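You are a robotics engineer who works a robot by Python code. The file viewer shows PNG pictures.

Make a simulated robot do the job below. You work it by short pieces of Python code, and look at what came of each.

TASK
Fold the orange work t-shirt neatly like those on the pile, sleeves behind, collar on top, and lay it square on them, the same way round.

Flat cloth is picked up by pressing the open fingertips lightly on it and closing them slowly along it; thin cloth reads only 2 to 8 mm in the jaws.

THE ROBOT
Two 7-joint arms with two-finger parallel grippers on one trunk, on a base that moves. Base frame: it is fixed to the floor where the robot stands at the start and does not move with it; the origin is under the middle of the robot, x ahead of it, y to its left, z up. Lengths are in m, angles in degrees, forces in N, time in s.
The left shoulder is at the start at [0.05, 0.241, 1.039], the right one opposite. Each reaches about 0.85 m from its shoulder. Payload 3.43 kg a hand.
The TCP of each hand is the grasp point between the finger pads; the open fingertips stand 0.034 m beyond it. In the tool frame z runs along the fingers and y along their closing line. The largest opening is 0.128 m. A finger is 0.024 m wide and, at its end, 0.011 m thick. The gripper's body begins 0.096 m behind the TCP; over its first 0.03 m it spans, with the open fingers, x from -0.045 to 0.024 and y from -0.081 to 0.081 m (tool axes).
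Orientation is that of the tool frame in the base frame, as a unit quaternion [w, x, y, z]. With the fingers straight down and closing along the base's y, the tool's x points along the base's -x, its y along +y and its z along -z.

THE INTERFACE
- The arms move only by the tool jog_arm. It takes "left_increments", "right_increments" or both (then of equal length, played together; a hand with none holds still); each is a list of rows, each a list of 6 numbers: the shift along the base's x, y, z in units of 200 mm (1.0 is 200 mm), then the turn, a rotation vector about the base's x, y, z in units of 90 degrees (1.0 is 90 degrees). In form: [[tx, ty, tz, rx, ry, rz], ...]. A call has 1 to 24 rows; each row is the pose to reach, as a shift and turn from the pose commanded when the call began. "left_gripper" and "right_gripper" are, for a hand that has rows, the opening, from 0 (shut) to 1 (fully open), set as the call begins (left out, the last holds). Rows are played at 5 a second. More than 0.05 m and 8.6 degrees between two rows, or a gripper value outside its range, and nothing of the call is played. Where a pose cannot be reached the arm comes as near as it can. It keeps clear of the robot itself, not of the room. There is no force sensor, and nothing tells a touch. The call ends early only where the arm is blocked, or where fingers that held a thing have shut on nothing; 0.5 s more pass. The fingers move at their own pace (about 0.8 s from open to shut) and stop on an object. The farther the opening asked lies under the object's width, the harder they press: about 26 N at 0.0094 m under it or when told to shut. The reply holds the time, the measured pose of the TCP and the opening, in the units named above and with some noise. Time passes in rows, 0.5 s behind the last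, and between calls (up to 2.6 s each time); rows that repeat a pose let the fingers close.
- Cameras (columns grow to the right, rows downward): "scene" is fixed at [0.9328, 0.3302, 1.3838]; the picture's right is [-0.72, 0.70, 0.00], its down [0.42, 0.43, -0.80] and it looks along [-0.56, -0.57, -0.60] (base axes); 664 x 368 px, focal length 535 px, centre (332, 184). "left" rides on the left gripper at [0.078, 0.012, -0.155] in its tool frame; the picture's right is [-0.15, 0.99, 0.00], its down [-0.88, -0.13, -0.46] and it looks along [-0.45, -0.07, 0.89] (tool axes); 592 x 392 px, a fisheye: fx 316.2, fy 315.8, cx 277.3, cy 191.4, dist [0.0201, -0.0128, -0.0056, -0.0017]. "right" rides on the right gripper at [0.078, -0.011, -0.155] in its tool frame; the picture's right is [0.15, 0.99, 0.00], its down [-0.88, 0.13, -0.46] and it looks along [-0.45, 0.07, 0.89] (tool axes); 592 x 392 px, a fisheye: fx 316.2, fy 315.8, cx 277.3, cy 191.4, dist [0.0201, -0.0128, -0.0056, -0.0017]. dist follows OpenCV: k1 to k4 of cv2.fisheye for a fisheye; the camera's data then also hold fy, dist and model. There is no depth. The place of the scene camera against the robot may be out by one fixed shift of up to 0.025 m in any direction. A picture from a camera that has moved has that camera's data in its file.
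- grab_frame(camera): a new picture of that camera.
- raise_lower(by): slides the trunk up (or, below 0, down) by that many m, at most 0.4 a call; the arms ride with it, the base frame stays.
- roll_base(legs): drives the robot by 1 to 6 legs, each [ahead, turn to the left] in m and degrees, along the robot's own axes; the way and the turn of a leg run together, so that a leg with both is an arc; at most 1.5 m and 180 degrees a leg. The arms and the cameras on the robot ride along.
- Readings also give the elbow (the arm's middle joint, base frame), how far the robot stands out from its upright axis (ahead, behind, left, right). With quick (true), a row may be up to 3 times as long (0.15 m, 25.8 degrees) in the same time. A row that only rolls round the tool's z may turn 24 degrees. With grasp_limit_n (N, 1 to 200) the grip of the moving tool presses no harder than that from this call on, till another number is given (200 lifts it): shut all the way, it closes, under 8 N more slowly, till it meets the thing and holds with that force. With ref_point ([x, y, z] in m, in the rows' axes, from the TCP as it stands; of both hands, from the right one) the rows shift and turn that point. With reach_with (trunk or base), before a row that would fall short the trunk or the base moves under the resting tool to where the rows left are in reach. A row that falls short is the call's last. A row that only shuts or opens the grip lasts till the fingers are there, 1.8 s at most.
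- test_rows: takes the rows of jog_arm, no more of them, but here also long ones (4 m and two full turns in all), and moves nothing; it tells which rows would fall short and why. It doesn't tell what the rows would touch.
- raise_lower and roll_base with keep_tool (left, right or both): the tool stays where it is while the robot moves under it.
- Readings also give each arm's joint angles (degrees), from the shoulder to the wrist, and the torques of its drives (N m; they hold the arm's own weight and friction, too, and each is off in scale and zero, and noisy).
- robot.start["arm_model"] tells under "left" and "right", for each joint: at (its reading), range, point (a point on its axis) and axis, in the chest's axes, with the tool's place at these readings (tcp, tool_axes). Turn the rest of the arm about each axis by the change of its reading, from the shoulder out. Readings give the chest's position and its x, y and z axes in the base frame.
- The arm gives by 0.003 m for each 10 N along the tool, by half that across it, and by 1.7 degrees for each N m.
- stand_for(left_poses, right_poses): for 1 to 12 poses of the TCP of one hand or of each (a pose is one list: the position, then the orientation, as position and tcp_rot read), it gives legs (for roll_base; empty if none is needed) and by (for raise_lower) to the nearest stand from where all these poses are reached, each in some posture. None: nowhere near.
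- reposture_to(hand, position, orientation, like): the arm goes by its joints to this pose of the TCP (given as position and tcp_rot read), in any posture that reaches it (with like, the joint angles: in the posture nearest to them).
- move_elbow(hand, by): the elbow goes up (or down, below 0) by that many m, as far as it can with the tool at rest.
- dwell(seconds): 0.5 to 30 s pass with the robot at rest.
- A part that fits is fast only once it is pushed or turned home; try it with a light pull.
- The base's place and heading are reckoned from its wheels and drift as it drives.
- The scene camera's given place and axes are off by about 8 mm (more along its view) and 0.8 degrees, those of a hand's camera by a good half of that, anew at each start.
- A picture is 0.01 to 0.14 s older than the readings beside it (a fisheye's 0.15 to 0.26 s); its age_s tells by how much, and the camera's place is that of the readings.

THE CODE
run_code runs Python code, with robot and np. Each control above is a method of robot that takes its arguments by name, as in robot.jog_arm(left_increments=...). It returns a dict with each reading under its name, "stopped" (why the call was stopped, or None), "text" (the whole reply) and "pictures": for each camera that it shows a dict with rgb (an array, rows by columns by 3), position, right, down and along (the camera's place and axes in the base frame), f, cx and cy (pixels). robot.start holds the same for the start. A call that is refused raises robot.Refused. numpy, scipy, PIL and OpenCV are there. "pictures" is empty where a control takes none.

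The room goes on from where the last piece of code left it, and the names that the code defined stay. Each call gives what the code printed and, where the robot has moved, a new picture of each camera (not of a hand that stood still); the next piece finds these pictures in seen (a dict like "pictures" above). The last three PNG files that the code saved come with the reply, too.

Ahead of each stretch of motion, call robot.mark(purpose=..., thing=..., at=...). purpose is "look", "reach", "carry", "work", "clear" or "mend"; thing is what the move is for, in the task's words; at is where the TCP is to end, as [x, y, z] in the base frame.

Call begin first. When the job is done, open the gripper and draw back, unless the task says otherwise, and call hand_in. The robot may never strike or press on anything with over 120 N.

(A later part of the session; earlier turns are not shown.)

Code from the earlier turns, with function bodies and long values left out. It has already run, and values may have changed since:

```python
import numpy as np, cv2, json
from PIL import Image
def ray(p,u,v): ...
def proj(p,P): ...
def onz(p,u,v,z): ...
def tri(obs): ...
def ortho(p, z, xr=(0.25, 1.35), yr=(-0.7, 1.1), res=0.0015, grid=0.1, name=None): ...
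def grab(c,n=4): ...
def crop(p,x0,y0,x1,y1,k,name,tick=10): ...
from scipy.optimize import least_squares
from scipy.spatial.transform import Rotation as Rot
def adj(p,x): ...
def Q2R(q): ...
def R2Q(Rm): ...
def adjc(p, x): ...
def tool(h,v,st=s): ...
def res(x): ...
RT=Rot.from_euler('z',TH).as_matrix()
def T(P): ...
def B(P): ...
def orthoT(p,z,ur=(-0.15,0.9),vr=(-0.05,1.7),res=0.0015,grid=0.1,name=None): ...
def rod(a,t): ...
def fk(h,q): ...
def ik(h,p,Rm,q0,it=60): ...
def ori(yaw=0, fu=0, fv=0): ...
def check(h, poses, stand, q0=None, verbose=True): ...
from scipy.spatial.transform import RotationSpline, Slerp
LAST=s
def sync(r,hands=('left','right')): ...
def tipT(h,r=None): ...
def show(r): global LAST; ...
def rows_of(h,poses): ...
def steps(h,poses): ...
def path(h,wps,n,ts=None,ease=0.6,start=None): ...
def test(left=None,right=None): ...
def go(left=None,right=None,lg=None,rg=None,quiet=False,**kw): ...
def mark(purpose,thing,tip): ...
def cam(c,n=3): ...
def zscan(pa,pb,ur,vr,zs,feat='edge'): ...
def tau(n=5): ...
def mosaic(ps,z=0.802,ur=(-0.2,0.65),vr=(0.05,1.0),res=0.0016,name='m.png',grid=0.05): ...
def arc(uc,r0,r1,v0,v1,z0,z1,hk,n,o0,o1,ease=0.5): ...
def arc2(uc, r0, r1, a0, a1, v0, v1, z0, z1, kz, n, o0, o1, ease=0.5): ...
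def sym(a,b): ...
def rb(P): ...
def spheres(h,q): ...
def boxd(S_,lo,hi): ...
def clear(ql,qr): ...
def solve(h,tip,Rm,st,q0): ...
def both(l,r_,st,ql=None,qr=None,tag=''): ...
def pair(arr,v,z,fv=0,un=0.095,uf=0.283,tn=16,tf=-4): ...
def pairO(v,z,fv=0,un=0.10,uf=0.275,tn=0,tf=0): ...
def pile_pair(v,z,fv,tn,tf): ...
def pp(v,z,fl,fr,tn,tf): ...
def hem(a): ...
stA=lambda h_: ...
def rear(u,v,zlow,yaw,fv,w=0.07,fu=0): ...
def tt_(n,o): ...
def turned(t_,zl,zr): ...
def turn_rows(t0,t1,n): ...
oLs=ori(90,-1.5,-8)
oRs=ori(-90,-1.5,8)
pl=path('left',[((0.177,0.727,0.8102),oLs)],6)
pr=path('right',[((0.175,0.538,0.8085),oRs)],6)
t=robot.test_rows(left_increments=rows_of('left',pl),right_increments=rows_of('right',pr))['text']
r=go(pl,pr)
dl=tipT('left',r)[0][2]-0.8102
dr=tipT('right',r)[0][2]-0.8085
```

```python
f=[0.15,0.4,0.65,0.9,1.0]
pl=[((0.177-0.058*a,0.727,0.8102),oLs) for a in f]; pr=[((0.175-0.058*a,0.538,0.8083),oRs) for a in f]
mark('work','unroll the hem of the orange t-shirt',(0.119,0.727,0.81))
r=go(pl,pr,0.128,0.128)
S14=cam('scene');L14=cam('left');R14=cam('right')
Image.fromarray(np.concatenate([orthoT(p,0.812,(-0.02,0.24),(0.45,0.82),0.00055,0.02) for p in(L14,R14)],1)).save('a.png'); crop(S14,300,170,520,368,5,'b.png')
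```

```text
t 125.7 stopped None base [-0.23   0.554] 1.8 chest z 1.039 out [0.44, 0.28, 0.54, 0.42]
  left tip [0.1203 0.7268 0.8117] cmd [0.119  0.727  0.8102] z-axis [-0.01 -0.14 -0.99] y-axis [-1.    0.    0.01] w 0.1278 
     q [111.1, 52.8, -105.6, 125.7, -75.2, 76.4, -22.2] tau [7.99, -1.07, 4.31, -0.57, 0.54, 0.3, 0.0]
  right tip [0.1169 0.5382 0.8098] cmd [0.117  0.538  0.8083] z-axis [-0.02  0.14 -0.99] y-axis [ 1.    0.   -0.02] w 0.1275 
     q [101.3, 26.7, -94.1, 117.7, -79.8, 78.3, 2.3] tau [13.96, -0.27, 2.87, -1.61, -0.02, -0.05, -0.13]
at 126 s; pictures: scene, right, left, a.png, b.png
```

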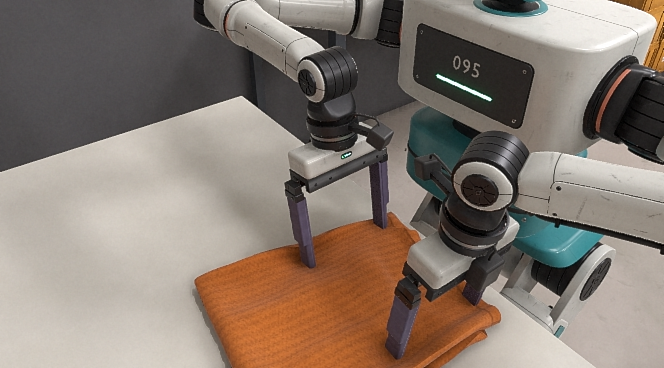

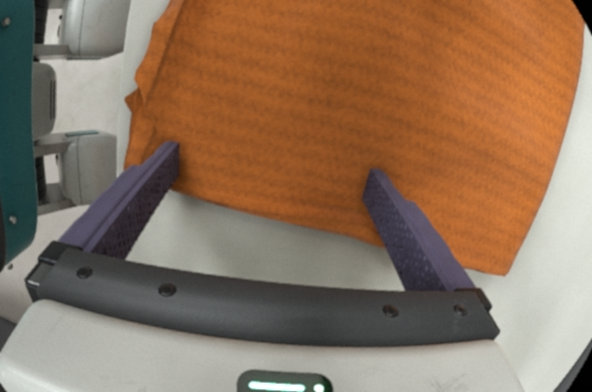

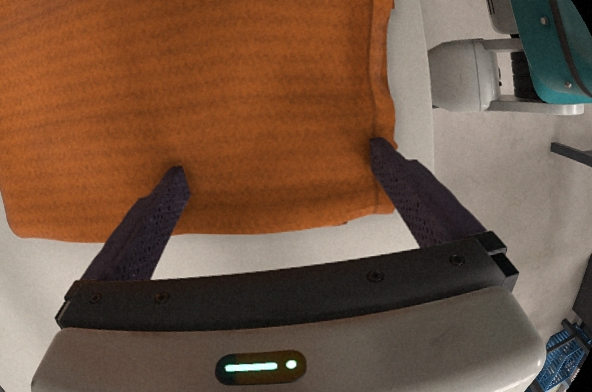

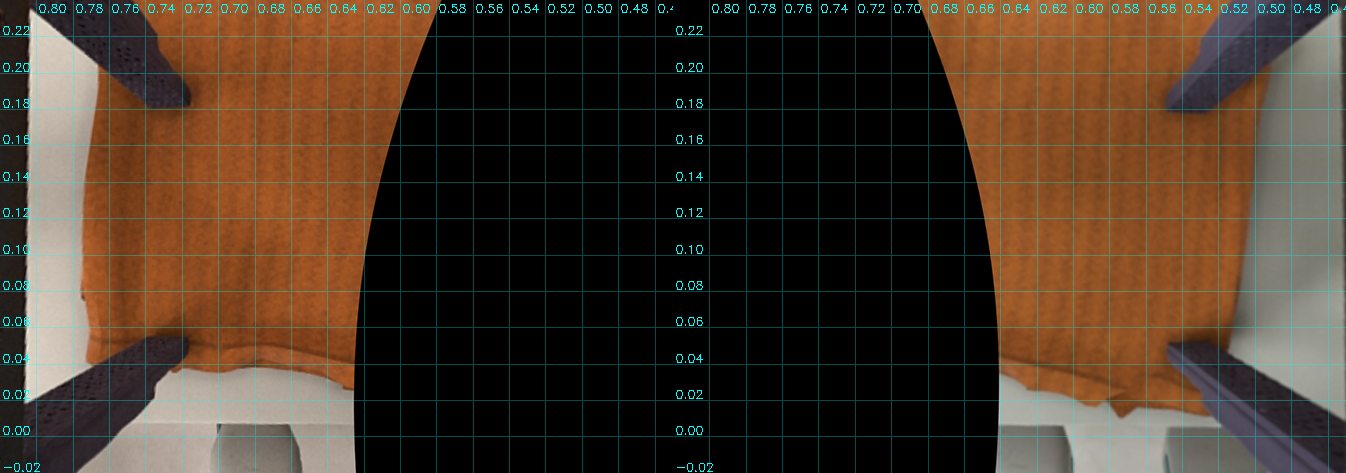

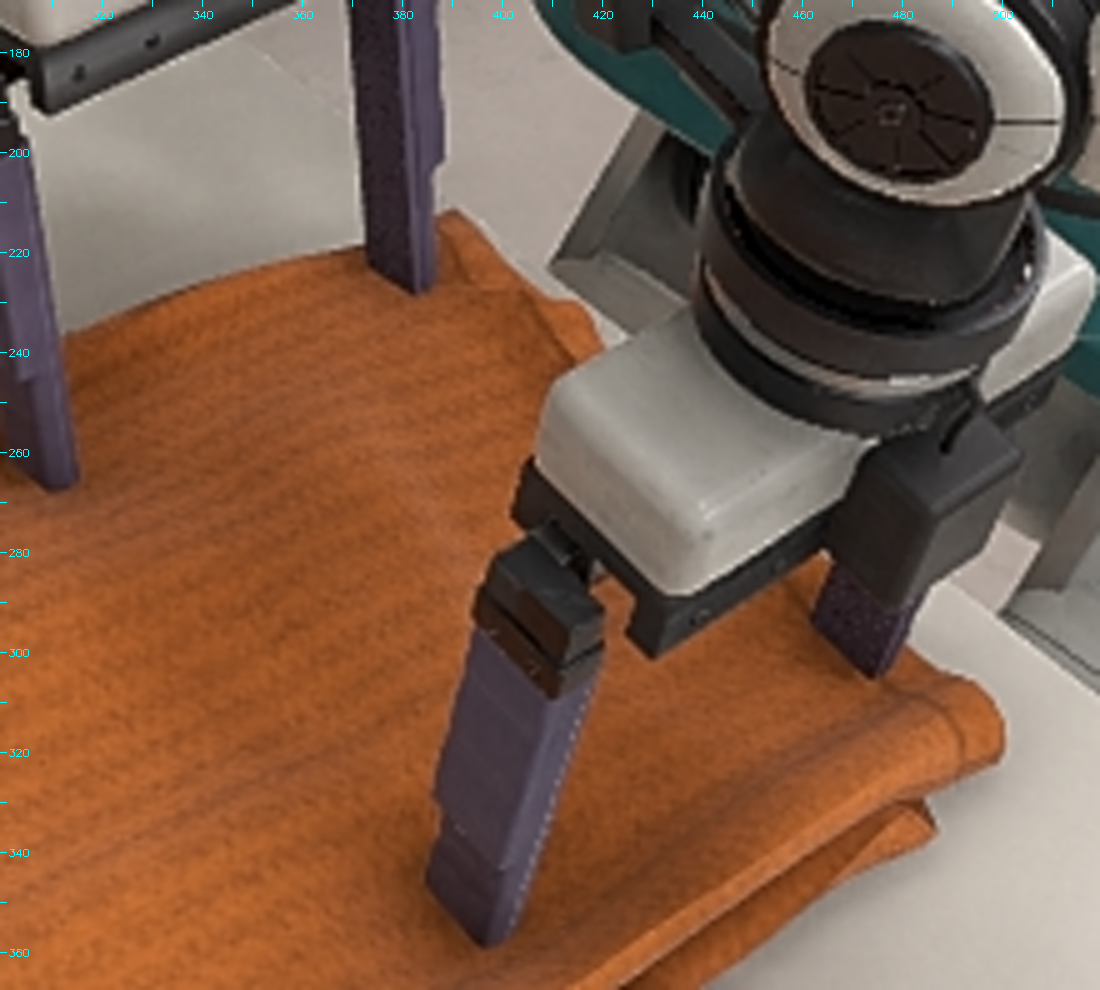

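```python
Image.fromarray(np.concatenate([orthoT(p,0.812,(-0.03,0.42),(0.45,0.82),0.0008,0.05) for p in(L14,R14,S14)],1)).save('a.png')
def horiz(hand,pitch,yaw):
    # fingers pitched from straight down toward +u, then yawed about z; camera on the inner side
    return Rot.from_euler('z',yaw,degrees=True).as_matrix()@ori(90 if hand=='left' else -90,pitch,0)
for ub,zc in[(-0.50,1.04),(-0.56,1.04),(-0.50,1.15),(-0.56,1.15)]:
    for pitch in(85,70):
        both(((-0.008,0.74,0.808),horiz('left',pitch,-20)),((-0.008,0.535,0.808),horiz('right',pitch,-4)),(ub,0.55,1.8,zc),np.radians([60,40,-100,110,-120,50,-20]),np.radians([60,40,-100,110,-120,50,-20]),tag=f'{ub} {zc} {pitch}')
```

```text
-0.5 1.04 85 h   2 err 0.437 0.000 arms 0.095 chest 0.016 L [  29   76  -83  143 -163   72   10] R [ 101  -19 -143  115 -147  113   69]
-0.5 1.04 70 h   2 err 0.080 0.000 arms 0.044 chest 0.034 L [   5   62  -32  140 -163   44  -34] R [ 108   -9 -132  121 -142  100   60]
-0.56 1.04 85 h   2 err 0.022 0.000 arms 0.048 chest 0.030 L [  -6   33  -15  122 -163   20  -70] R [ 101  -13 -143  108 -155  104   62]
-0.56 1.04 70 h   2 err 0.003 0.000 arms 0.045 chest 0.052 L [   9   46  -25  127 -163   43  -57] R [ 106   -2 -132  113 -149   93   50]
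-0.5 1.15 85 h   2 err 0.438 0.015 arms 0.075 chest 0.011 L [   7   67  -69  143 -163   61    5] R [  78  -16 -146   97 -163  114   63]
-0.5 1.15 70 h   2 err 0.130 0.000 arms 0.047 chest 0.034 L [  -9   49  -30  128 -163   33  -40] R [  89  -11 -142  108 -155  102   61]
-0.56 1.15 85 h   2 err 0.003 0.017 arms 0.036 chest 0.027 L [  -8   27  -18  103 -163    1  -83] R [  80  -14 -146   90 -163  103   61]
-0.56 1.15 70 h   2 err 0.001 0.000 arms 0.045 chest 0.045 L [  -4   31  -19  113 -163   28  -78] R [  89   -7 -140  100 -158   92   55]
at 126 s; pictures: a.png
```

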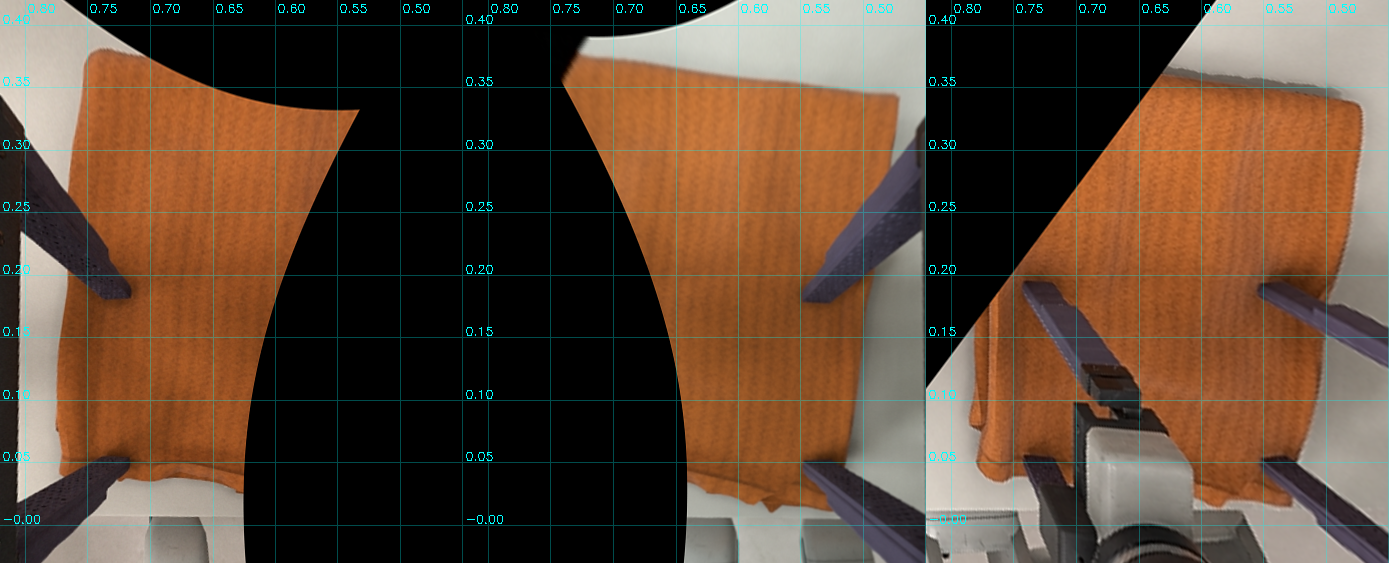

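```python
cl=np.array([-0.012,-0.075,0]); cr=np.array([-0.012,0.075,0])
tl,Rl=tipT('left'); tr,Rr=tipT('right'); Cl=tl+Rl@cl; Cr=tr+Rr@cr; print(Cl,Cr)
n=10; tt=np.arange(1,n+1)/n; tt=tt-0.5*np.sin(2*np.pi*tt)/(2*np.pi); pl=[];pr=[]
for a in tt:
    Rz=Rot.from_euler('z',6.8*a,degrees=True).as_matrix(); mid=(Cl+Cr)/2; m2=mid+a*np.array([-0.091,-0.012,-0.0007])
    Ol=Rz@ori(90,-1.5-15*a,-8); Or=Rz@ori(-90,-1.5-15*a,8)
    pl.append((m2+Rz@(Cl-mid)-Ol@cl,Ol)); pr.append((m2+Rz@(Cr-mid)-Or@cr,Or))
t=robot.test_rows(left_increments=rows_of('left',pl),right_increments=rows_of('right',pr))['text']; print(t,steps('left',pl),pl[-1][0],pr[-1][0])
both(pl[-1],pr[-1],(-0.23,0.554,1.8,1.04))
if t.startswith('every'):
    mark('work','slide the collar end of the orange t-shirt over the table edge',pl[-1][0])
    r=go(pl,pr)
    S15=cam('scene');L15=cam('left');R15=cam('right')
    Image.fromarray(np.concatenate([orthoT(p,0.81,(-0.12,0.32),(0.45,0.82),0.0008,0.05) for p in(L15,R15,S15)],1)).save('a.png')
```

```text
[0.19395245 0.73874638 0.80657322] [0.19195245 0.52625362 0.80467322]
every row is in reach (np.float64(0.0138), np.float64(2.4)) [0.02042243 0.7073146  0.8287519 ] [0.04113629 0.51671164 0.8268519 ]
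           h   2 err 0.000 0.000 arms 0.029 chest 0.061 L [ 110   53 -102  132  -60   80  -10] R [ 109   28 -101  119  -58   75  -11]
t 128.4 stopped None base [-0.23   0.554] 1.8 chest z 1.0386 out [0.39, 0.28, 0.54, 0.43]
  left tip [0.0222 0.7071 0.8304] cmd [0.0204 0.7073 0.8288] z-axis [-0.25 -0.17 -0.95] y-axis [-0.96 -0.09  0.27] w 0.1278 
     q [112.8, 53.0, -103.8, 132.4, -60.0, 78.8, -10.7] tau [6.46, -2.51, 3.53, -0.91, 0.74, 0.12, -0.06]
  right tip [0.0421 0.5174 0.8283] cmd [0.0411 0.5167 0.8269] z-axis [-0.28  0.11 -0.95] y-axis [ 0.95  0.13 -0.27] w 0.1278 
     q [99.6, 29.4, -90.6, 119.8, -64.4, 82.6, -5.7] tau [12.6, 0.02, 2.85, -0.02, 0.54, 0.03, 0.0]
at 133 s; pictures: scene, right, left, a.png
```

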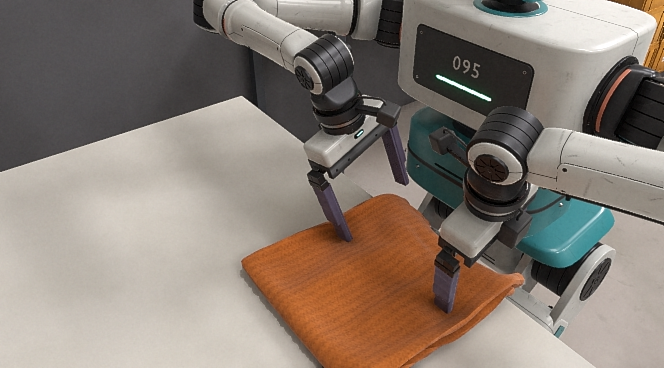

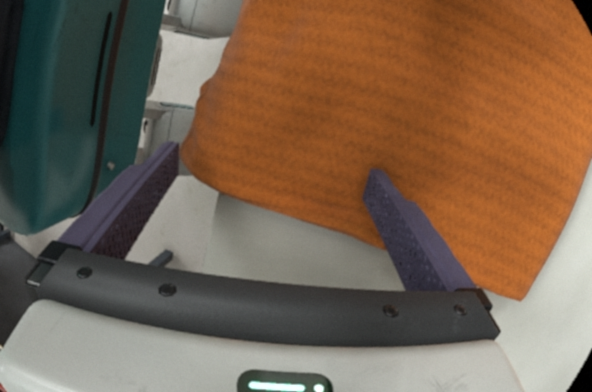

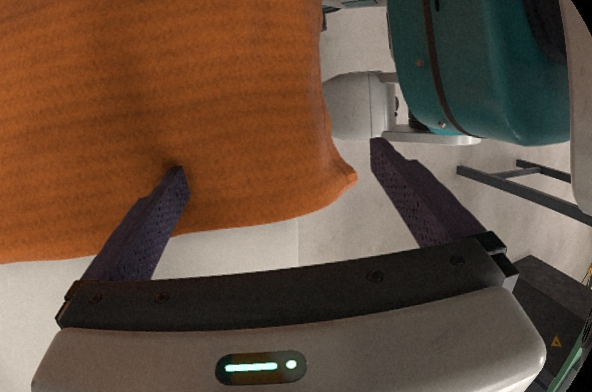

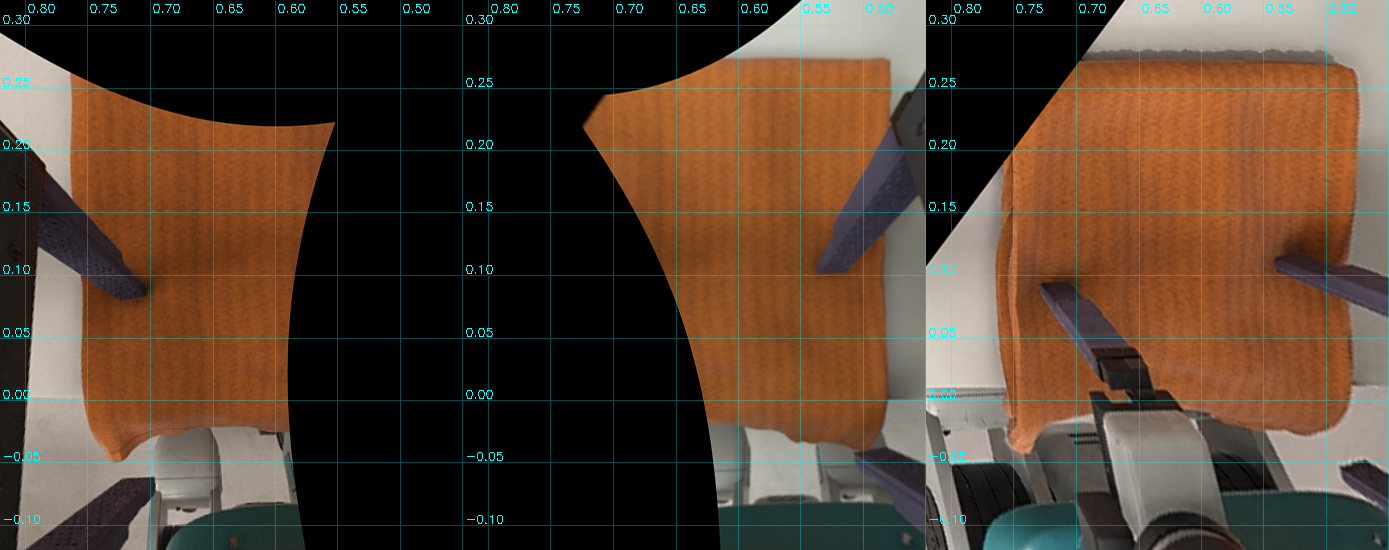

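```python
def track(h,wps,st,q,n=8):
    err=0
    for a,b in zip(wps,wps[1:]):
        sl=Slerp([0,1],Rot.from_matrix(np.array([a[1],b[1]])))
        for t_ in np.arange(1,n+1)/n:
            q,e=solve(h,np.array(a[0])*(1-t_)+np.array(b[0])*t_,sl(t_).as_matrix(),st,q); err=max(err,e)
    return q,err
ql0=np.radians(LAST['left_joint angles']); qr0=np.radians(LAST['right_joint angles'])
for st in[(-0.63,0.54,1.8,1.04),(-0.68,0.54,1.8,1.04),(-0.63,0.54,1.8,0.95),(-0.64,0.58,-9,1.04),(-0.66,0.62,0,1.04),(-0.66,0.62,0,0.95)]:
    o=st[0]+0.23
    for yl,yr in[(-20,-5),(-16,4)]:
        ql,el=track('left',[((0.03+o,0.71,0.88),ori(97,-16,-8)),((-0.14,0.76,0.83),horiz('left',55,yl)),((-0.07,0.745,0.795),horiz('left',86,yl)),((0.02,0.715,0.79),horiz('left',86,yl))],st,ql0,5)
        qr,er=track('right',[((0.05+o,0.52,0.88),ori(-83,-16,8)),((-0.14,0.52,0.83),horiz('right',55,yr)),((-0.07,0.52,0.795),horiz('right',86,yr)),((0.02,0.52,0.79),horiz('right',86,yr))],st,qr0,5)
        print(st,yl,yr,'err %.3f %.3f'%(el,er),np.round(clear(ql,qr),3),np.degrees(ql).round(0),np.degrees(qr).round(0))
```

```text
(-0.63, 0.54, 1.8, 1.04) -20 -5 err 0.000 0.000 [0.035 0.043] [   8.    3.   -0.  100. -131.   30. -133.] [  95.   -8. -144.   88. -163.   90.   54.]
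(-0.63, 0.54, 1.8, 1.04) -16 4 err 0.004 0.032 [0.028 0.024] [   7.   -4.    2.  101. -139.   30. -133.] [ 100.   -7. -146.   94. -163.   84.   62.]
(-0.68, 0.54, 1.8, 1.04) -20 -5 err 0.000 0.000 [0.035 0.042] [  17.    6.   -4.   88. -128.   26. -133.] [  93.   -9. -146.   77. -163.   80.   53.]
(-0.68, 0.54, 1.8, 1.04) -16 4 err 0.000 0.035 [0.029 0.031] [  16.   -2.    1.   90. -137.   27. -133.] [  98.   -7. -146.   84. -163.   75.   61.]
(-0.63, 0.54, 1.8, 0.95) -20 -5 err 0.000 0.000 [0.035 0.046] [  14.    2.    1.  110. -145.   44. -116.] [ 108.   -4. -138.   98. -157.   88.   50.]
(-0.63, 0.54, 1.8, 0.95) -16 4 err 0.003 0.004 [0.046 0.022] [  13.   -4.    2.  112. -153.   44. -116.] [ 114.   -4. -146.  104. -163.   81.   59.]
(-0.64, 0.58, -9, 1.04) -20 -5 err 0.122 0.009 [0.03  0.025] [   2.   -2.   10.  107. -137.   32. -133.] [  96.  -16. -146.   80. -163.   79.   56.]
(-0.64, 0.58, -9, 1.04) -16 4 err 0.146 0.047 [0.022 0.006] [   2.   -9.   12.  108. -143.   31. -133.] [ 100.  -15. -146.   86. -163.   74.   65.]
(-0.66, 0.62, 0, 1.04) -20 -5 err 0.029 0.026 [0.021 0.001] [  12.   -8.   -2.   94. -144.   27. -132.] [  98.   -1. -146.   90. -163.   83.   60.]
(-0.66, 0.62, 0, 1.04) -16 4 err 0.089 0.068 [ 0.017 -0.027] [  11.  -15.    1.   95. -150.   26. -133.] [ 101.    0. -146.   95. -163.   78.   67.]
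(-0.66, 0.62, 0, 0.95) -20 -5 err 0.024 0.003 [ 0.034 -0.003] [  18.   -9.   -3.  104. -158.   41. -115.] [ 112.    2. -146.  100. -163.   80.   55.]
(-0.66, 0.62, 0, 0.95) -16 4 err 0.086 0.038 [ 0.027 -0.045] [  17.  -18.    1.  105. -163.   41. -121.] [ 115.    5. -146.  105. -163.   74.   62.]
at 133 s; pictures: none, as the robot has not moved
```

```python
for st in[(-0.60,0.54,1.8,1.04),(-0.66,0.54,1.8,1.04),(-0.66,0.53,6,1.04),(-0.66,0.54,1.8,0.94)]:
    o=st[0]+0.23
    for pitch,yl,yr in[(76,-22,-6),(68,-22,-6),(76,-30,-10)]:
        ql,el=track('left',[((0.03+o,0.71,0.88),ori(97,-16,-8)),((-0.14,0.76,0.83),horiz('left',50,yl)),((-0.07,0.745,0.795),horiz('left',pitch,yl)),((0.02,0.715,0.79),horiz('left',pitch,yl))],st,ql0,5)
        qr,er=track('right',[((0.05+o,0.52,0.88),ori(-83,-16,8)),((-0.14,0.52,0.83),horiz('right',50,yr)),((-0.07,0.52,0.795),horiz('right',pitch,yr)),((0.02,0.52,0.79),horiz('right',pitch,yr))],st,qr0,5)
        print(st,pitch,yl,yr,'err %.3f %.3f'%(el,er),np.round(clear(ql,qr),3),np.degrees(ql).round(0),np.degrees(qr).round(0))
```

```text
(-0.6, 0.54, 1.8, 1.04) 76 -22 -6 err 0.007 0.000 [0.039 0.051] [   7.    6.   -1.  110. -144.   46. -116.] [ 100.   -4. -137.   98. -156.   88.   49.]
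(-0.6, 0.54, 1.8, 1.04) 68 -22 -6 err 0.007 0.000 [0.037 0.062] [  13.   17.   -9.  111. -151.   53.  -97.] [ 101.    1. -131.   99. -151.   82.   41.]
(-0.6, 0.54, 1.8, 1.04) 76 -30 -10 err 0.000 0.000 [0.056 0.047] [  11.   23.   -9.  105. -128.   39. -115.] [  98.   -6. -135.   94. -152.   90.   48.]
(-0.66, 0.54, 1.8, 1.04) 76 -22 -6 err 0.000 0.000 [0.039 0.056] [  18.   10.   -6.   96. -143.   41. -114.] [  97.   -2. -135.   85. -158.   78.   43.]
(-0.66, 0.54, 1.8, 1.04) 68 -22 -6 err 0.000 0.000 [0.037 0.065] [  25.   22.  -19.   97. -148.   46.  -92.] [  98.    2. -129.   87. -153.   73.   34.]
(-0.66, 0.54, 1.8, 1.04) 76 -30 -10 err 0.000 0.000 [0.056 0.05 ] [  25.   28.  -21.   91. -122.   31. -113.] [  95.   -4. -134.   82. -155.   81.   42.]
(-0.66, 0.53, 6, 1.04) 76 -22 -6 err 0.000 0.000 [0.039 0.063] [  22.   11.  -12.   92. -141.   38. -113.] [  97.    1. -136.   88. -157.   81.   44.]
(-0.66, 0.53, 6, 1.04) 68 -22 -6 err 0.000 0.000 [0.037 0.073] [  31.   23.  -27.   93. -145.   42.  -91.] [  98.    6. -129.   90. -152.   76.   36.]
(-0.66, 0.53, 6, 1.04) 76 -30 -10 err 0.000 0.000 [0.056 0.058] [  33.   30.  -33.   86. -117.   26. -112.] [  96.   -1. -134.   85. -154.   84.   43.]
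(-0.66, 0.54, 1.8, 0.94) 76 -22 -6 err 0.000 0.000 [0.039 0.062] [  29.   23.  -16.  105. -147.   49.  -89.] [ 109.    3. -128.   94. -151.   78.   35.]
(-0.66, 0.54, 1.8, 0.94) 68 -22 -6 err 0.000 0.000 [0.037 0.071] [  49.   42.  -43.  103. -142.   47.  -64.] [ 108.    7. -121.   93. -144.   74.   25.]
(-0.66, 0.54, 1.8, 0.94) 76 -30 -10 err 0.000 0.000 [0.056 0.056] [  37.   38.  -29.  100. -128.   37.  -91.] [ 108.    0. -128.   90. -147.   81.   35.]
at 133 s; pictures: none, as the robot has not moved
```

```python
pl=path('left',[((0.04,0.712,0.885),ori(92,-8,-8))],5); pr=path('right',[((0.055,0.517,0.885),ori(-86,-8,8))],5)
t=robot.test_rows(left_increments=rows_of('left',pl),right_increments=rows_of('right',pr))['text']; print(t,steps('left',pl))
if t.startswith('every'):
    mark('clear','folded orange t-shirt',(0.04,0.712,0.885))
    r=go(pl,pr,0.11,0.11,quiet=True)
    S16=cam('scene');L16=cam('left');R16=cam('right')
    mark('reach','collar end of the orange t-shirt',(-0.01,0.725,0.80))
    r=robot.roll_base(legs=[[-0.42,2]]); sync(r); show(r)
    S17=cam('scene'); crop(S17,230,170,560,368,4,'a.png')
```

```text
every row is in reach (np.float64(0.0186), np.float64(2.9))
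t 137.8 stopped None base [-0.645  0.534] 3.6 chest z 1.0388 out [0.38, 0.28, 0.54, 0.44]
  left tip [-0.3811  0.6984  0.8852] cmd [-0.3811  0.6984  0.8852] z-axis [-0.14 -0.15 -0.98] y-axis [-0.99 -0.05  0.14] w 0.1102 
     q [120.6, 52.8, -98.5, 131.0, -55.6, 84.3, -13.4] tau [7.35, -2.76, 4.97, -2.3, 0.2, -0.11, -0.06]
  right tip [-0.3612  0.5039  0.8853] cmd [-0.3612  0.5039  0.8853] z-axis [-0.14  0.13 -0.98] y-axis [ 0.99  0.11 -0.13] w 0.1102 
     q [107.6, 30.9, -84.9, 122.2, -62.3, 85.0, 0.3] tau [13.17, 0.06, 3.68, -2.64, 0.12, -0.2, -0.09]
at 138 s; pictures: scene, right, left, a.png
```

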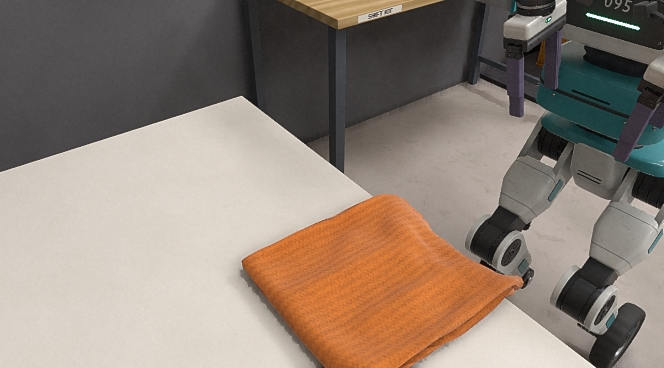

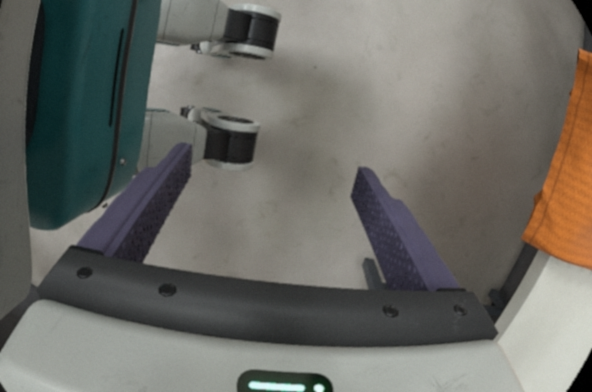

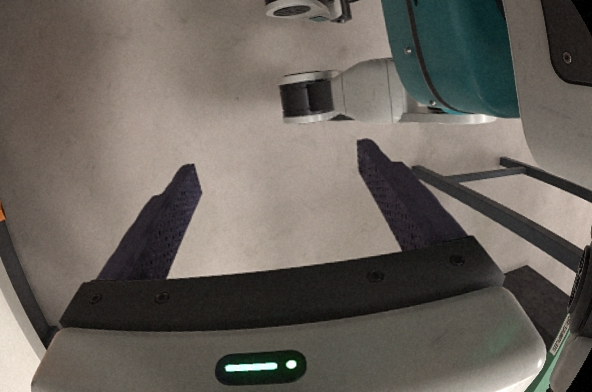

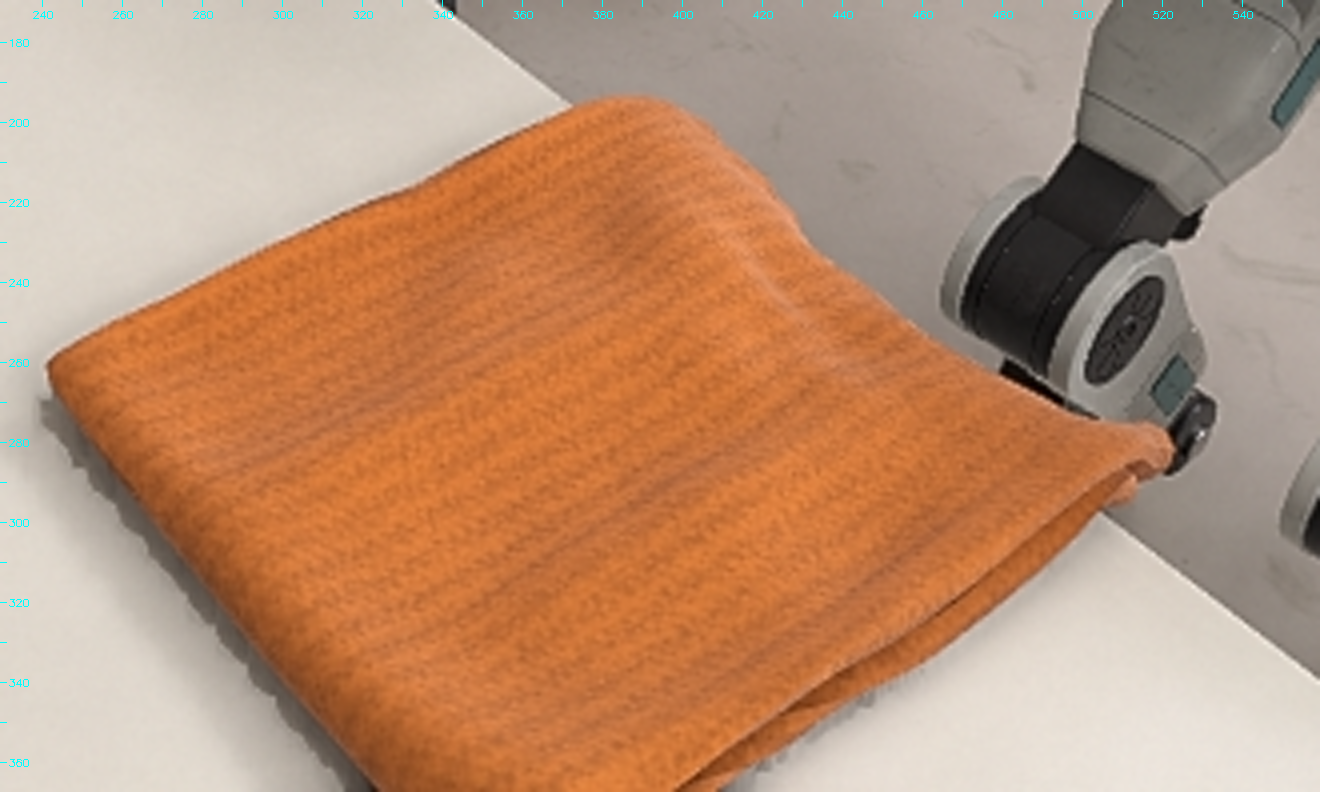

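```python
PIT=74; YL,YR=-22,-6
oHl=horiz('left',PIT,YL); oHr=horiz('right',PIT,YR)
pl=path('left',[((-0.22,0.755,0.835),horiz('left',36,-14)),((-0.105,0.76,0.797),oHl)],18,ease=0.45)
pr=path('right',[((-0.22,0.52,0.835),horiz('right',36,-2)),((-0.105,0.53,0.797),oHr)],18,ease=0.45)
el=[((-0.04,0.733,0.79),oHl),((0.03,0.705,0.785),oHl),((0.0,0.715,0.82),oHl),((-0.01,0.72,0.85),oHl)]
er=[((-0.04,0.523,0.79),oHr),((0.03,0.515,0.785),oHr),((0.0,0.518,0.82),oHr),((-0.01,0.52,0.85),oHr)]
test(pl+el,pr+er); print(steps('left',pl),steps('right',pr))
```

```text
left steps (np.float64(0.0756), np.float64(7.6))
right steps (np.float64(0.0706), np.float64(7.3))
every row is in reach
(np.float64(0.0221), np.float64(7.6)) (np.float64(0.0198), np.float64(7.3))
at 138 s; pictures: scene
```

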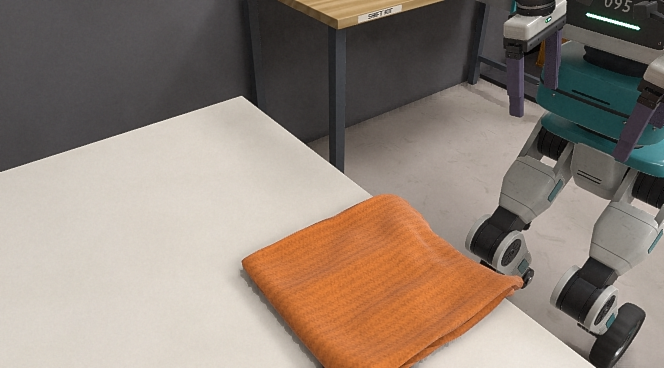

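```python
r=go(pl,pr,0.11,0.11)
S18=cam('scene');L18=cam('left');R18=cam('right')
crop(L18,0,0,592,330,2,'a.png');crop(R18,0,0,592,330,2,'b.png')
```

```text
t 142.4 stopped None base [-0.646  0.534] 3.6 chest z 1.0388 out [0.57, 0.28, 0.56, 0.3]
  left tip [-0.1056  0.7603  0.7968] cmd [-0.105  0.76   0.797] z-axis [ 0.89 -0.36 -0.28] y-axis [-0.26  0.11 -0.96] w 0.1102 
     q [3.5, 54.6, -23.5, 123.9, -163.8, 26.5, -54.1] tau [6.7, 5.89, 5.43, 4.47, -0.2, -0.78, -0.11]
  right tip [-0.1055  0.5305  0.7968] cmd [-0.105  0.53   0.797] z-axis [ 0.96 -0.1  -0.27] y-axis [ 0.27 -0.03  0.96] w 0.1102 
     q [101.1, -6.4, -132.9, 110.8, -149.3, 100.8, 53.4] tau [15.8, 0.89, 2.87, -0.42, -0.52, 1.03, -0.06]
at 142 s; pictures: scene, right, left, a.png, b.png
```

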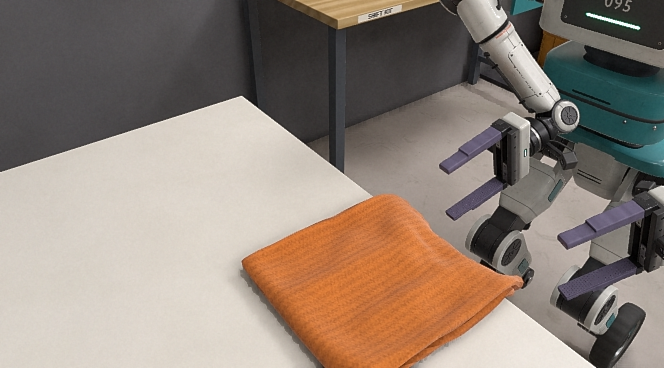

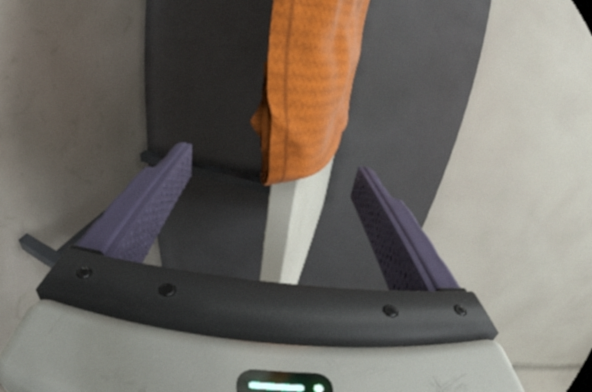

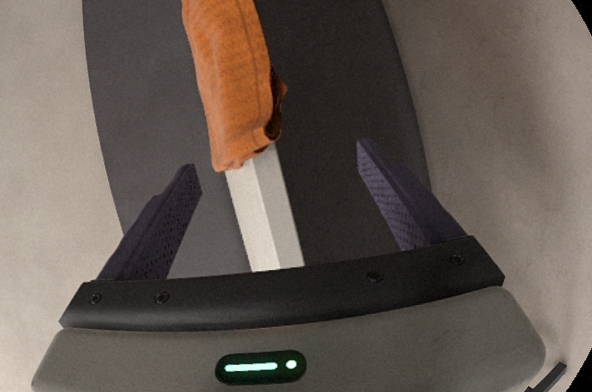

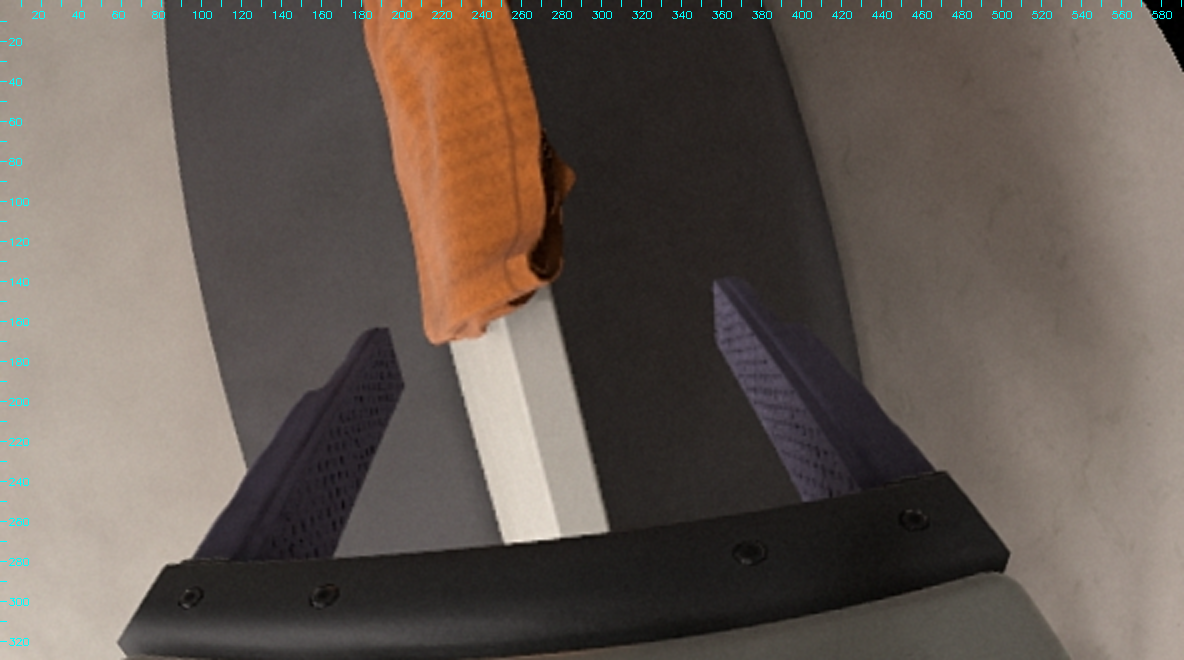

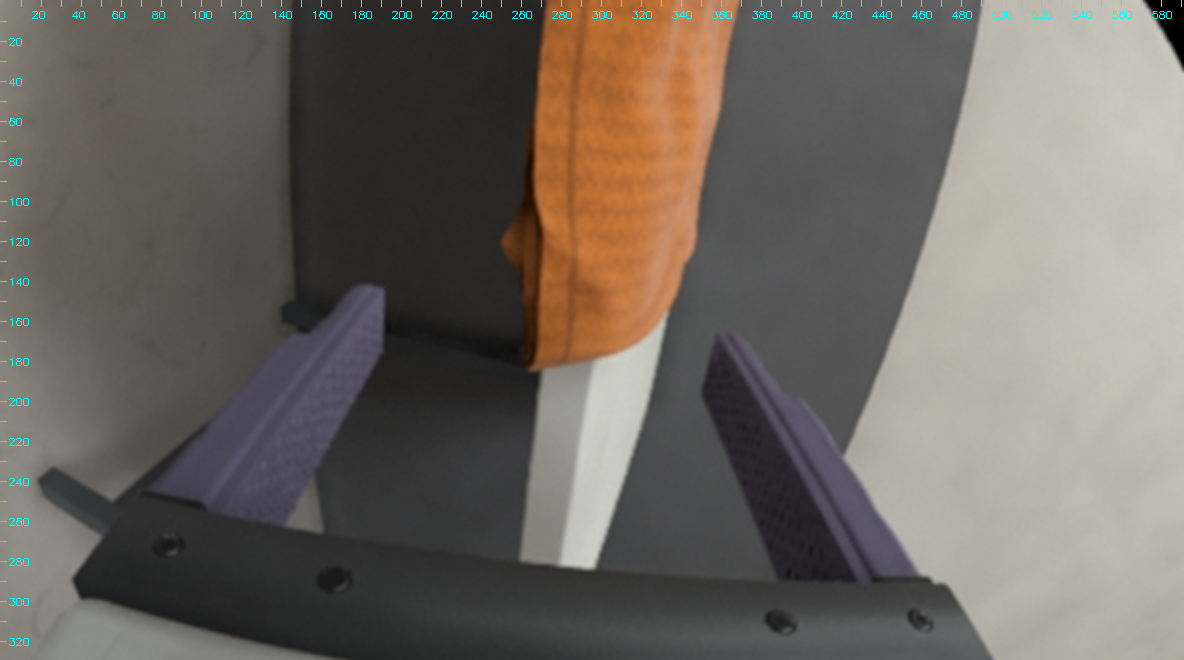

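```python
def onu(p,a,b,u):
    o,d=ray(p,a,b); o=T(o); d=d@RT; return (o+d*(u-o[0])/d[0]).round(4)
print('cams',T(L18['position']).round(3),T(R18['position']).round(3))
print('top edge z if u=0',[onu(L18,*q,0) for q in[(251,160),(279,268)]],[onu(R18,*q,0) for q in[(297,180),(279,283)]])
print('bottom edge',[onu(L18,*q,0) for q in[(275,142),(303,264)]],[onu(R18,*q,0) for q in[(270,185),(259,280)]])
for u in(-0.02,-0.035,-0.05):
    print(u,'L neck',onu(L18,286,88,u),'hem corner',onu(L18,277,138,u),'hem',onu(L18,268,60,u),'| R neck',onu(R18,250,120,u),'corner',onu(R18,264,184,u),'hem',onu(R18,267,80,u))
tt_('left corner',[(L18,268,140),(L16,*[355,180])]) if False else None
im=S18['rgb'].copy(); im=cv2.resize(im[120:330,400:664],None,fx=4,fy=4,interpolation=cv2.INTER_CUBIC)
for h in('left','right'):
    for sx in(-1,1):
        for sy in(-1,1):
            a,b=proj(S18,tool(h,[0.011*sx,0.055*sy,0.034],LAST)); cv2.circle(im,(int((a-400+.5)*4),int((b-120+.5)*4)),2,(0,255,0),-1)
Image.fromarray(im).save('a.png')
Image.fromarray(np.concatenate([orthoT(p,0.79,(-0.1,0.1),(0.45,0.82),0.0006,0.02) for p in(L16,R16)],1)).save('b.png')
```

```text
cams [-0.313  0.758  0.837] [-0.284  0.629  0.839]
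top edge z if u=0 [array([0.    , 0.7493, 0.7974]), array([0.    , 0.8642, 0.7973])] [array([0.    , 0.4647, 0.7976]), array([0.    , 0.3025, 0.7992])]
bottom edge [array([0.    , 0.7374, 0.7693]), array([0.    , 0.8679, 0.7716])] [array([0.    , 0.4503, 0.7695]), array([0.    , 0.296 , 0.7711])]
-0.02 L neck [-0.02    0.6894  0.7499] hem corner [-0.02    0.7354  0.7708] hem [-0.02    0.6577  0.7602] | R neck [-0.02    0.5266  0.7473] corner [-0.02    0.4622  0.7681] hem [-0.02    0.5671  0.7594]
-0.035 L neck [-0.035   0.6929  0.7544] hem corner [-0.035   0.7366  0.7742] hem [-0.035   0.6628  0.7642] | R neck [-0.035   0.5324  0.7526] corner [-0.035   0.4717  0.7722] hem [-0.035   0.5706  0.764 ]
-0.05 L neck [-0.05    0.6964  0.7588] hem corner [-0.05    0.7377  0.7776] hem [-0.05    0.668   0.7681] | R neck [-0.05    0.5382  0.7578] corner [-0.05    0.4812  0.7763] hem [-0.05    0.5741  0.7685]
at 142 s; pictures: a.png, b.png
```

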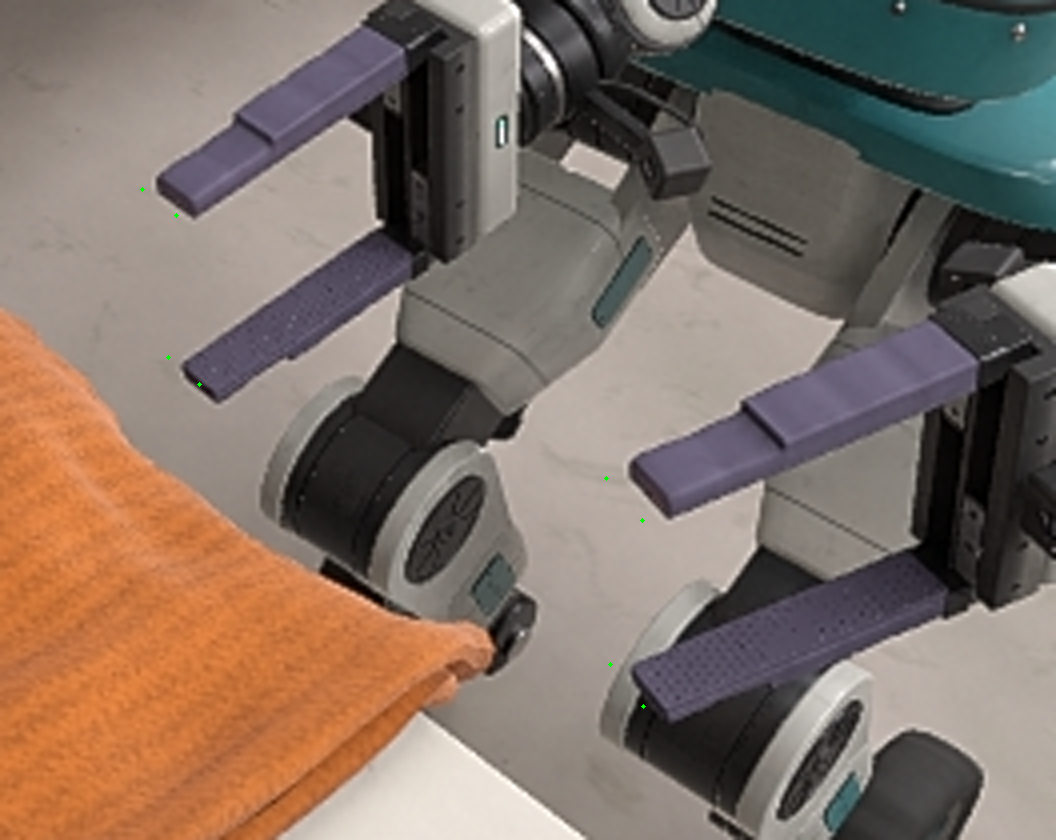

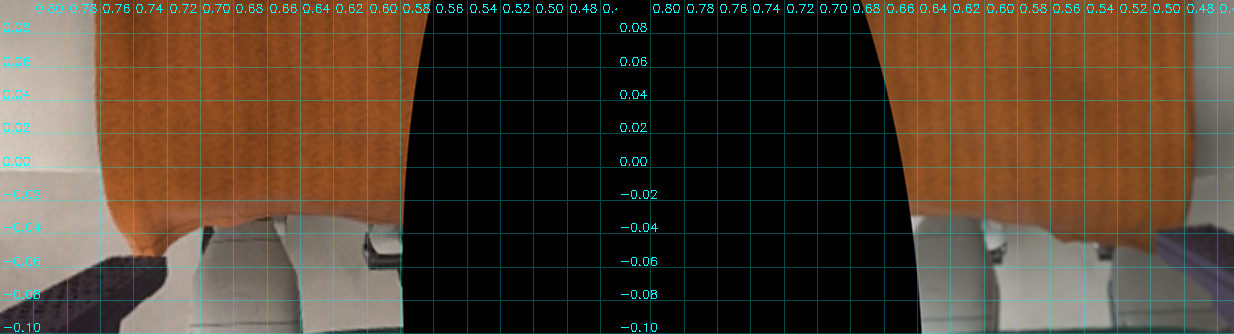

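```python
def overlay(Sx,poses,box,k=4):
    x0,y0,x1,y1=box; im=cv2.resize(Sx['rgb'][y0:y1,x0:x1],None,fx=k,fy=k,interpolation=cv2.INTER_CUBIC)
    for tip,Rm,w in poses:
        for sx in(-1,1):
            for sy in(-1,1):
                a,b=proj(Sx,B(np.array(tip)+Rm@np.array([0.011*sx,w/2*sy,0]))); cv2.circle(im,(int((a-x0+.5)*k),int((b-y0+.5)*k)),2,(0,255,0),-1)
    return im
a=overlay(S16,[((0.04,0.712,0.885),ori(92,-8,-8),0.11),((0.055,0.517,0.885),ori(-86,-8,8),0.11)],(300,120,564,330))
Image.fromarray(a).save('a.png')
obs={'rl':[(446.5,210.7),(454.5,217.5)],'ll':[(559,286.5),(567.5,298)]}
def fit(d):
    out=[]
    for h,sy,o in(('right',-1,obs['rl']),('left',1,obs['ll'])):
        ps=sorted([np.array(proj(S18,tool(h,[0.011*sx,0.055*sy,0.034],LAST)+RT@np.array([d[0],d[1],0]))) for sx in(-1,1)],key=lambda q:q[0])
        out+= [ps[0]-o[0],ps[1]-o[1]]
    return np.concatenate(out)
s_=least_squares(fit,[0,0]); print(s_.x,s_.fun.round(1))
```

```text
[-0.00494511  0.00837426] [ 0.3 -0.5  0.3 -0.6 -0.2  0.9 -0.3 -0. ]
at 142 s; pictures: a.png
```

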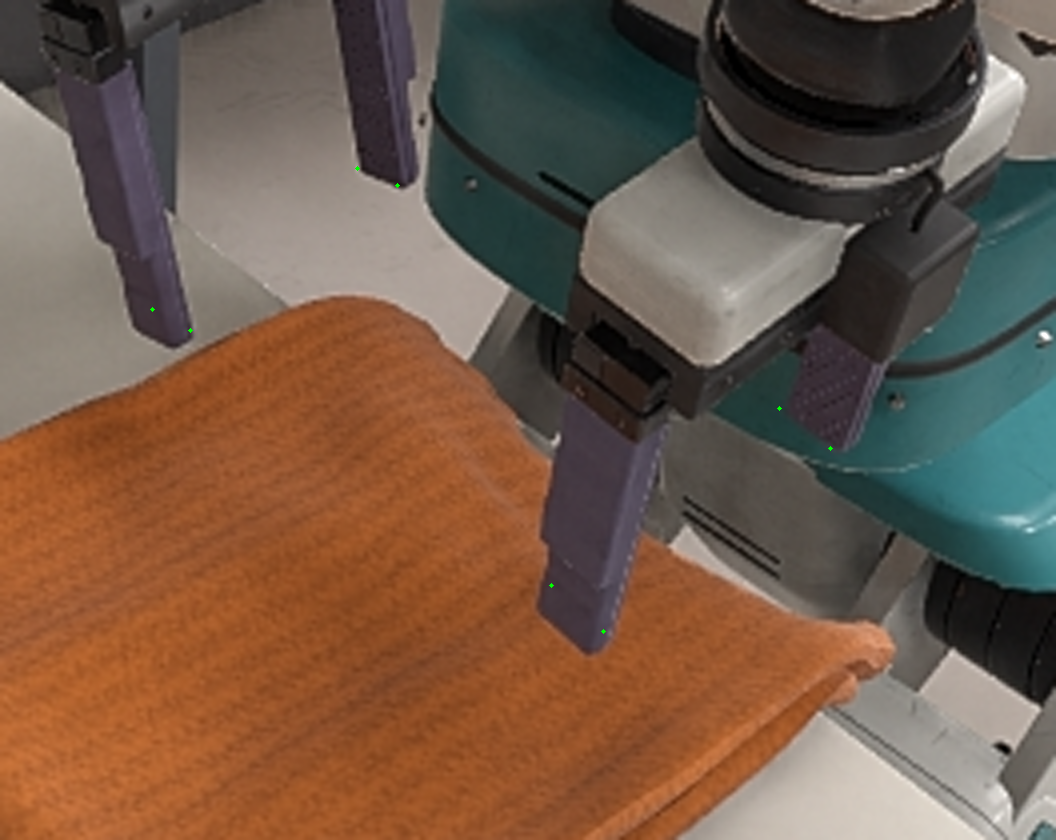

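```python
def lowtip(h,Rm,u,v,z,w):
    dn=Rm[:,1]*(1 if Rm[2,1]<0 else -1)
    return np.array([u,v,z])-dn*w/2,Rm
ts=[0.22,0.46,0.58,0.70,0.84,1]
W=0.11
pl=path('left',[lowtip('left',oHl,*p,W) for p in[(-0.055,0.738,0.734),(0.000,0.717,0.734),(-0.002,0.717,0.756),(-0.013,0.719,0.769),(-0.023,0.721,0.785),(-0.025,0.722,0.799)]],20,ts=ts,ease=0.15)
pr=path('right',[lowtip('right',oHr,*p,W) for p in[(-0.055,0.509,0.732),(0.004,0.503,0.732),(0.002,0.503,0.755),(-0.009,0.503,0.768),(-0.020,0.504,0.784),(-0.022,0.504,0.798)]],20,ts=ts,ease=0.15)
t=robot.test_rows(left_increments=rows_of('left',pl),right_increments=rows_of('right',pr))['text']; print(t,steps('left',pl),steps('right',pr))
if t.startswith('every'):
    r=go(pl,pr)
    S19=cam('scene');L19=cam('left');R19=cam('right')
    Image.fromarray(np.concatenate([crop(L19,250,30,450,280,3,None),crop(R19,100,30,300,280,3,None)],1)).save('a.png'); crop(S19,340,130,620,350,4,'b.png')
```

```text
every row is in reach (np.float64(0.0173), np.float64(0.0)) (np.float64(0.0174), np.float64(0.0))
t 146.7 stopped None base [-0.646  0.534] 3.6 chest z 1.0398 out [0.66, 0.28, 0.48, 0.31]
  left tip [-0.0111  0.7161  0.8522] cmd [-0.0109  0.7163  0.8519] z-axis [ 0.89 -0.36 -0.28] y-axis [-0.26  0.1  -0.96] w 0.1102 
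     q [25.7, 35.3, -26.4, 111.4, -150.6, 42.3, -73.9] tau [9.9, 3.56, 4.83, 4.4, -0.17, -1.06, -0.03]
  right tip [-0.0072  0.5026  0.8509] cmd [-0.0069  0.5024  0.8509] z-axis [ 0.96 -0.1  -0.28] y-axis [ 0.28 -0.03  0.96] w 0.1105 
     q [110.1, 2.6, -134.2, 103.5, -149.6, 82.6, 44.5] tau [18.35, 1.86, 2.91, -2.09, -0.64, 0.77, -0.08]
at 147 s; pictures: scene, right, left, a.png, b.png
```

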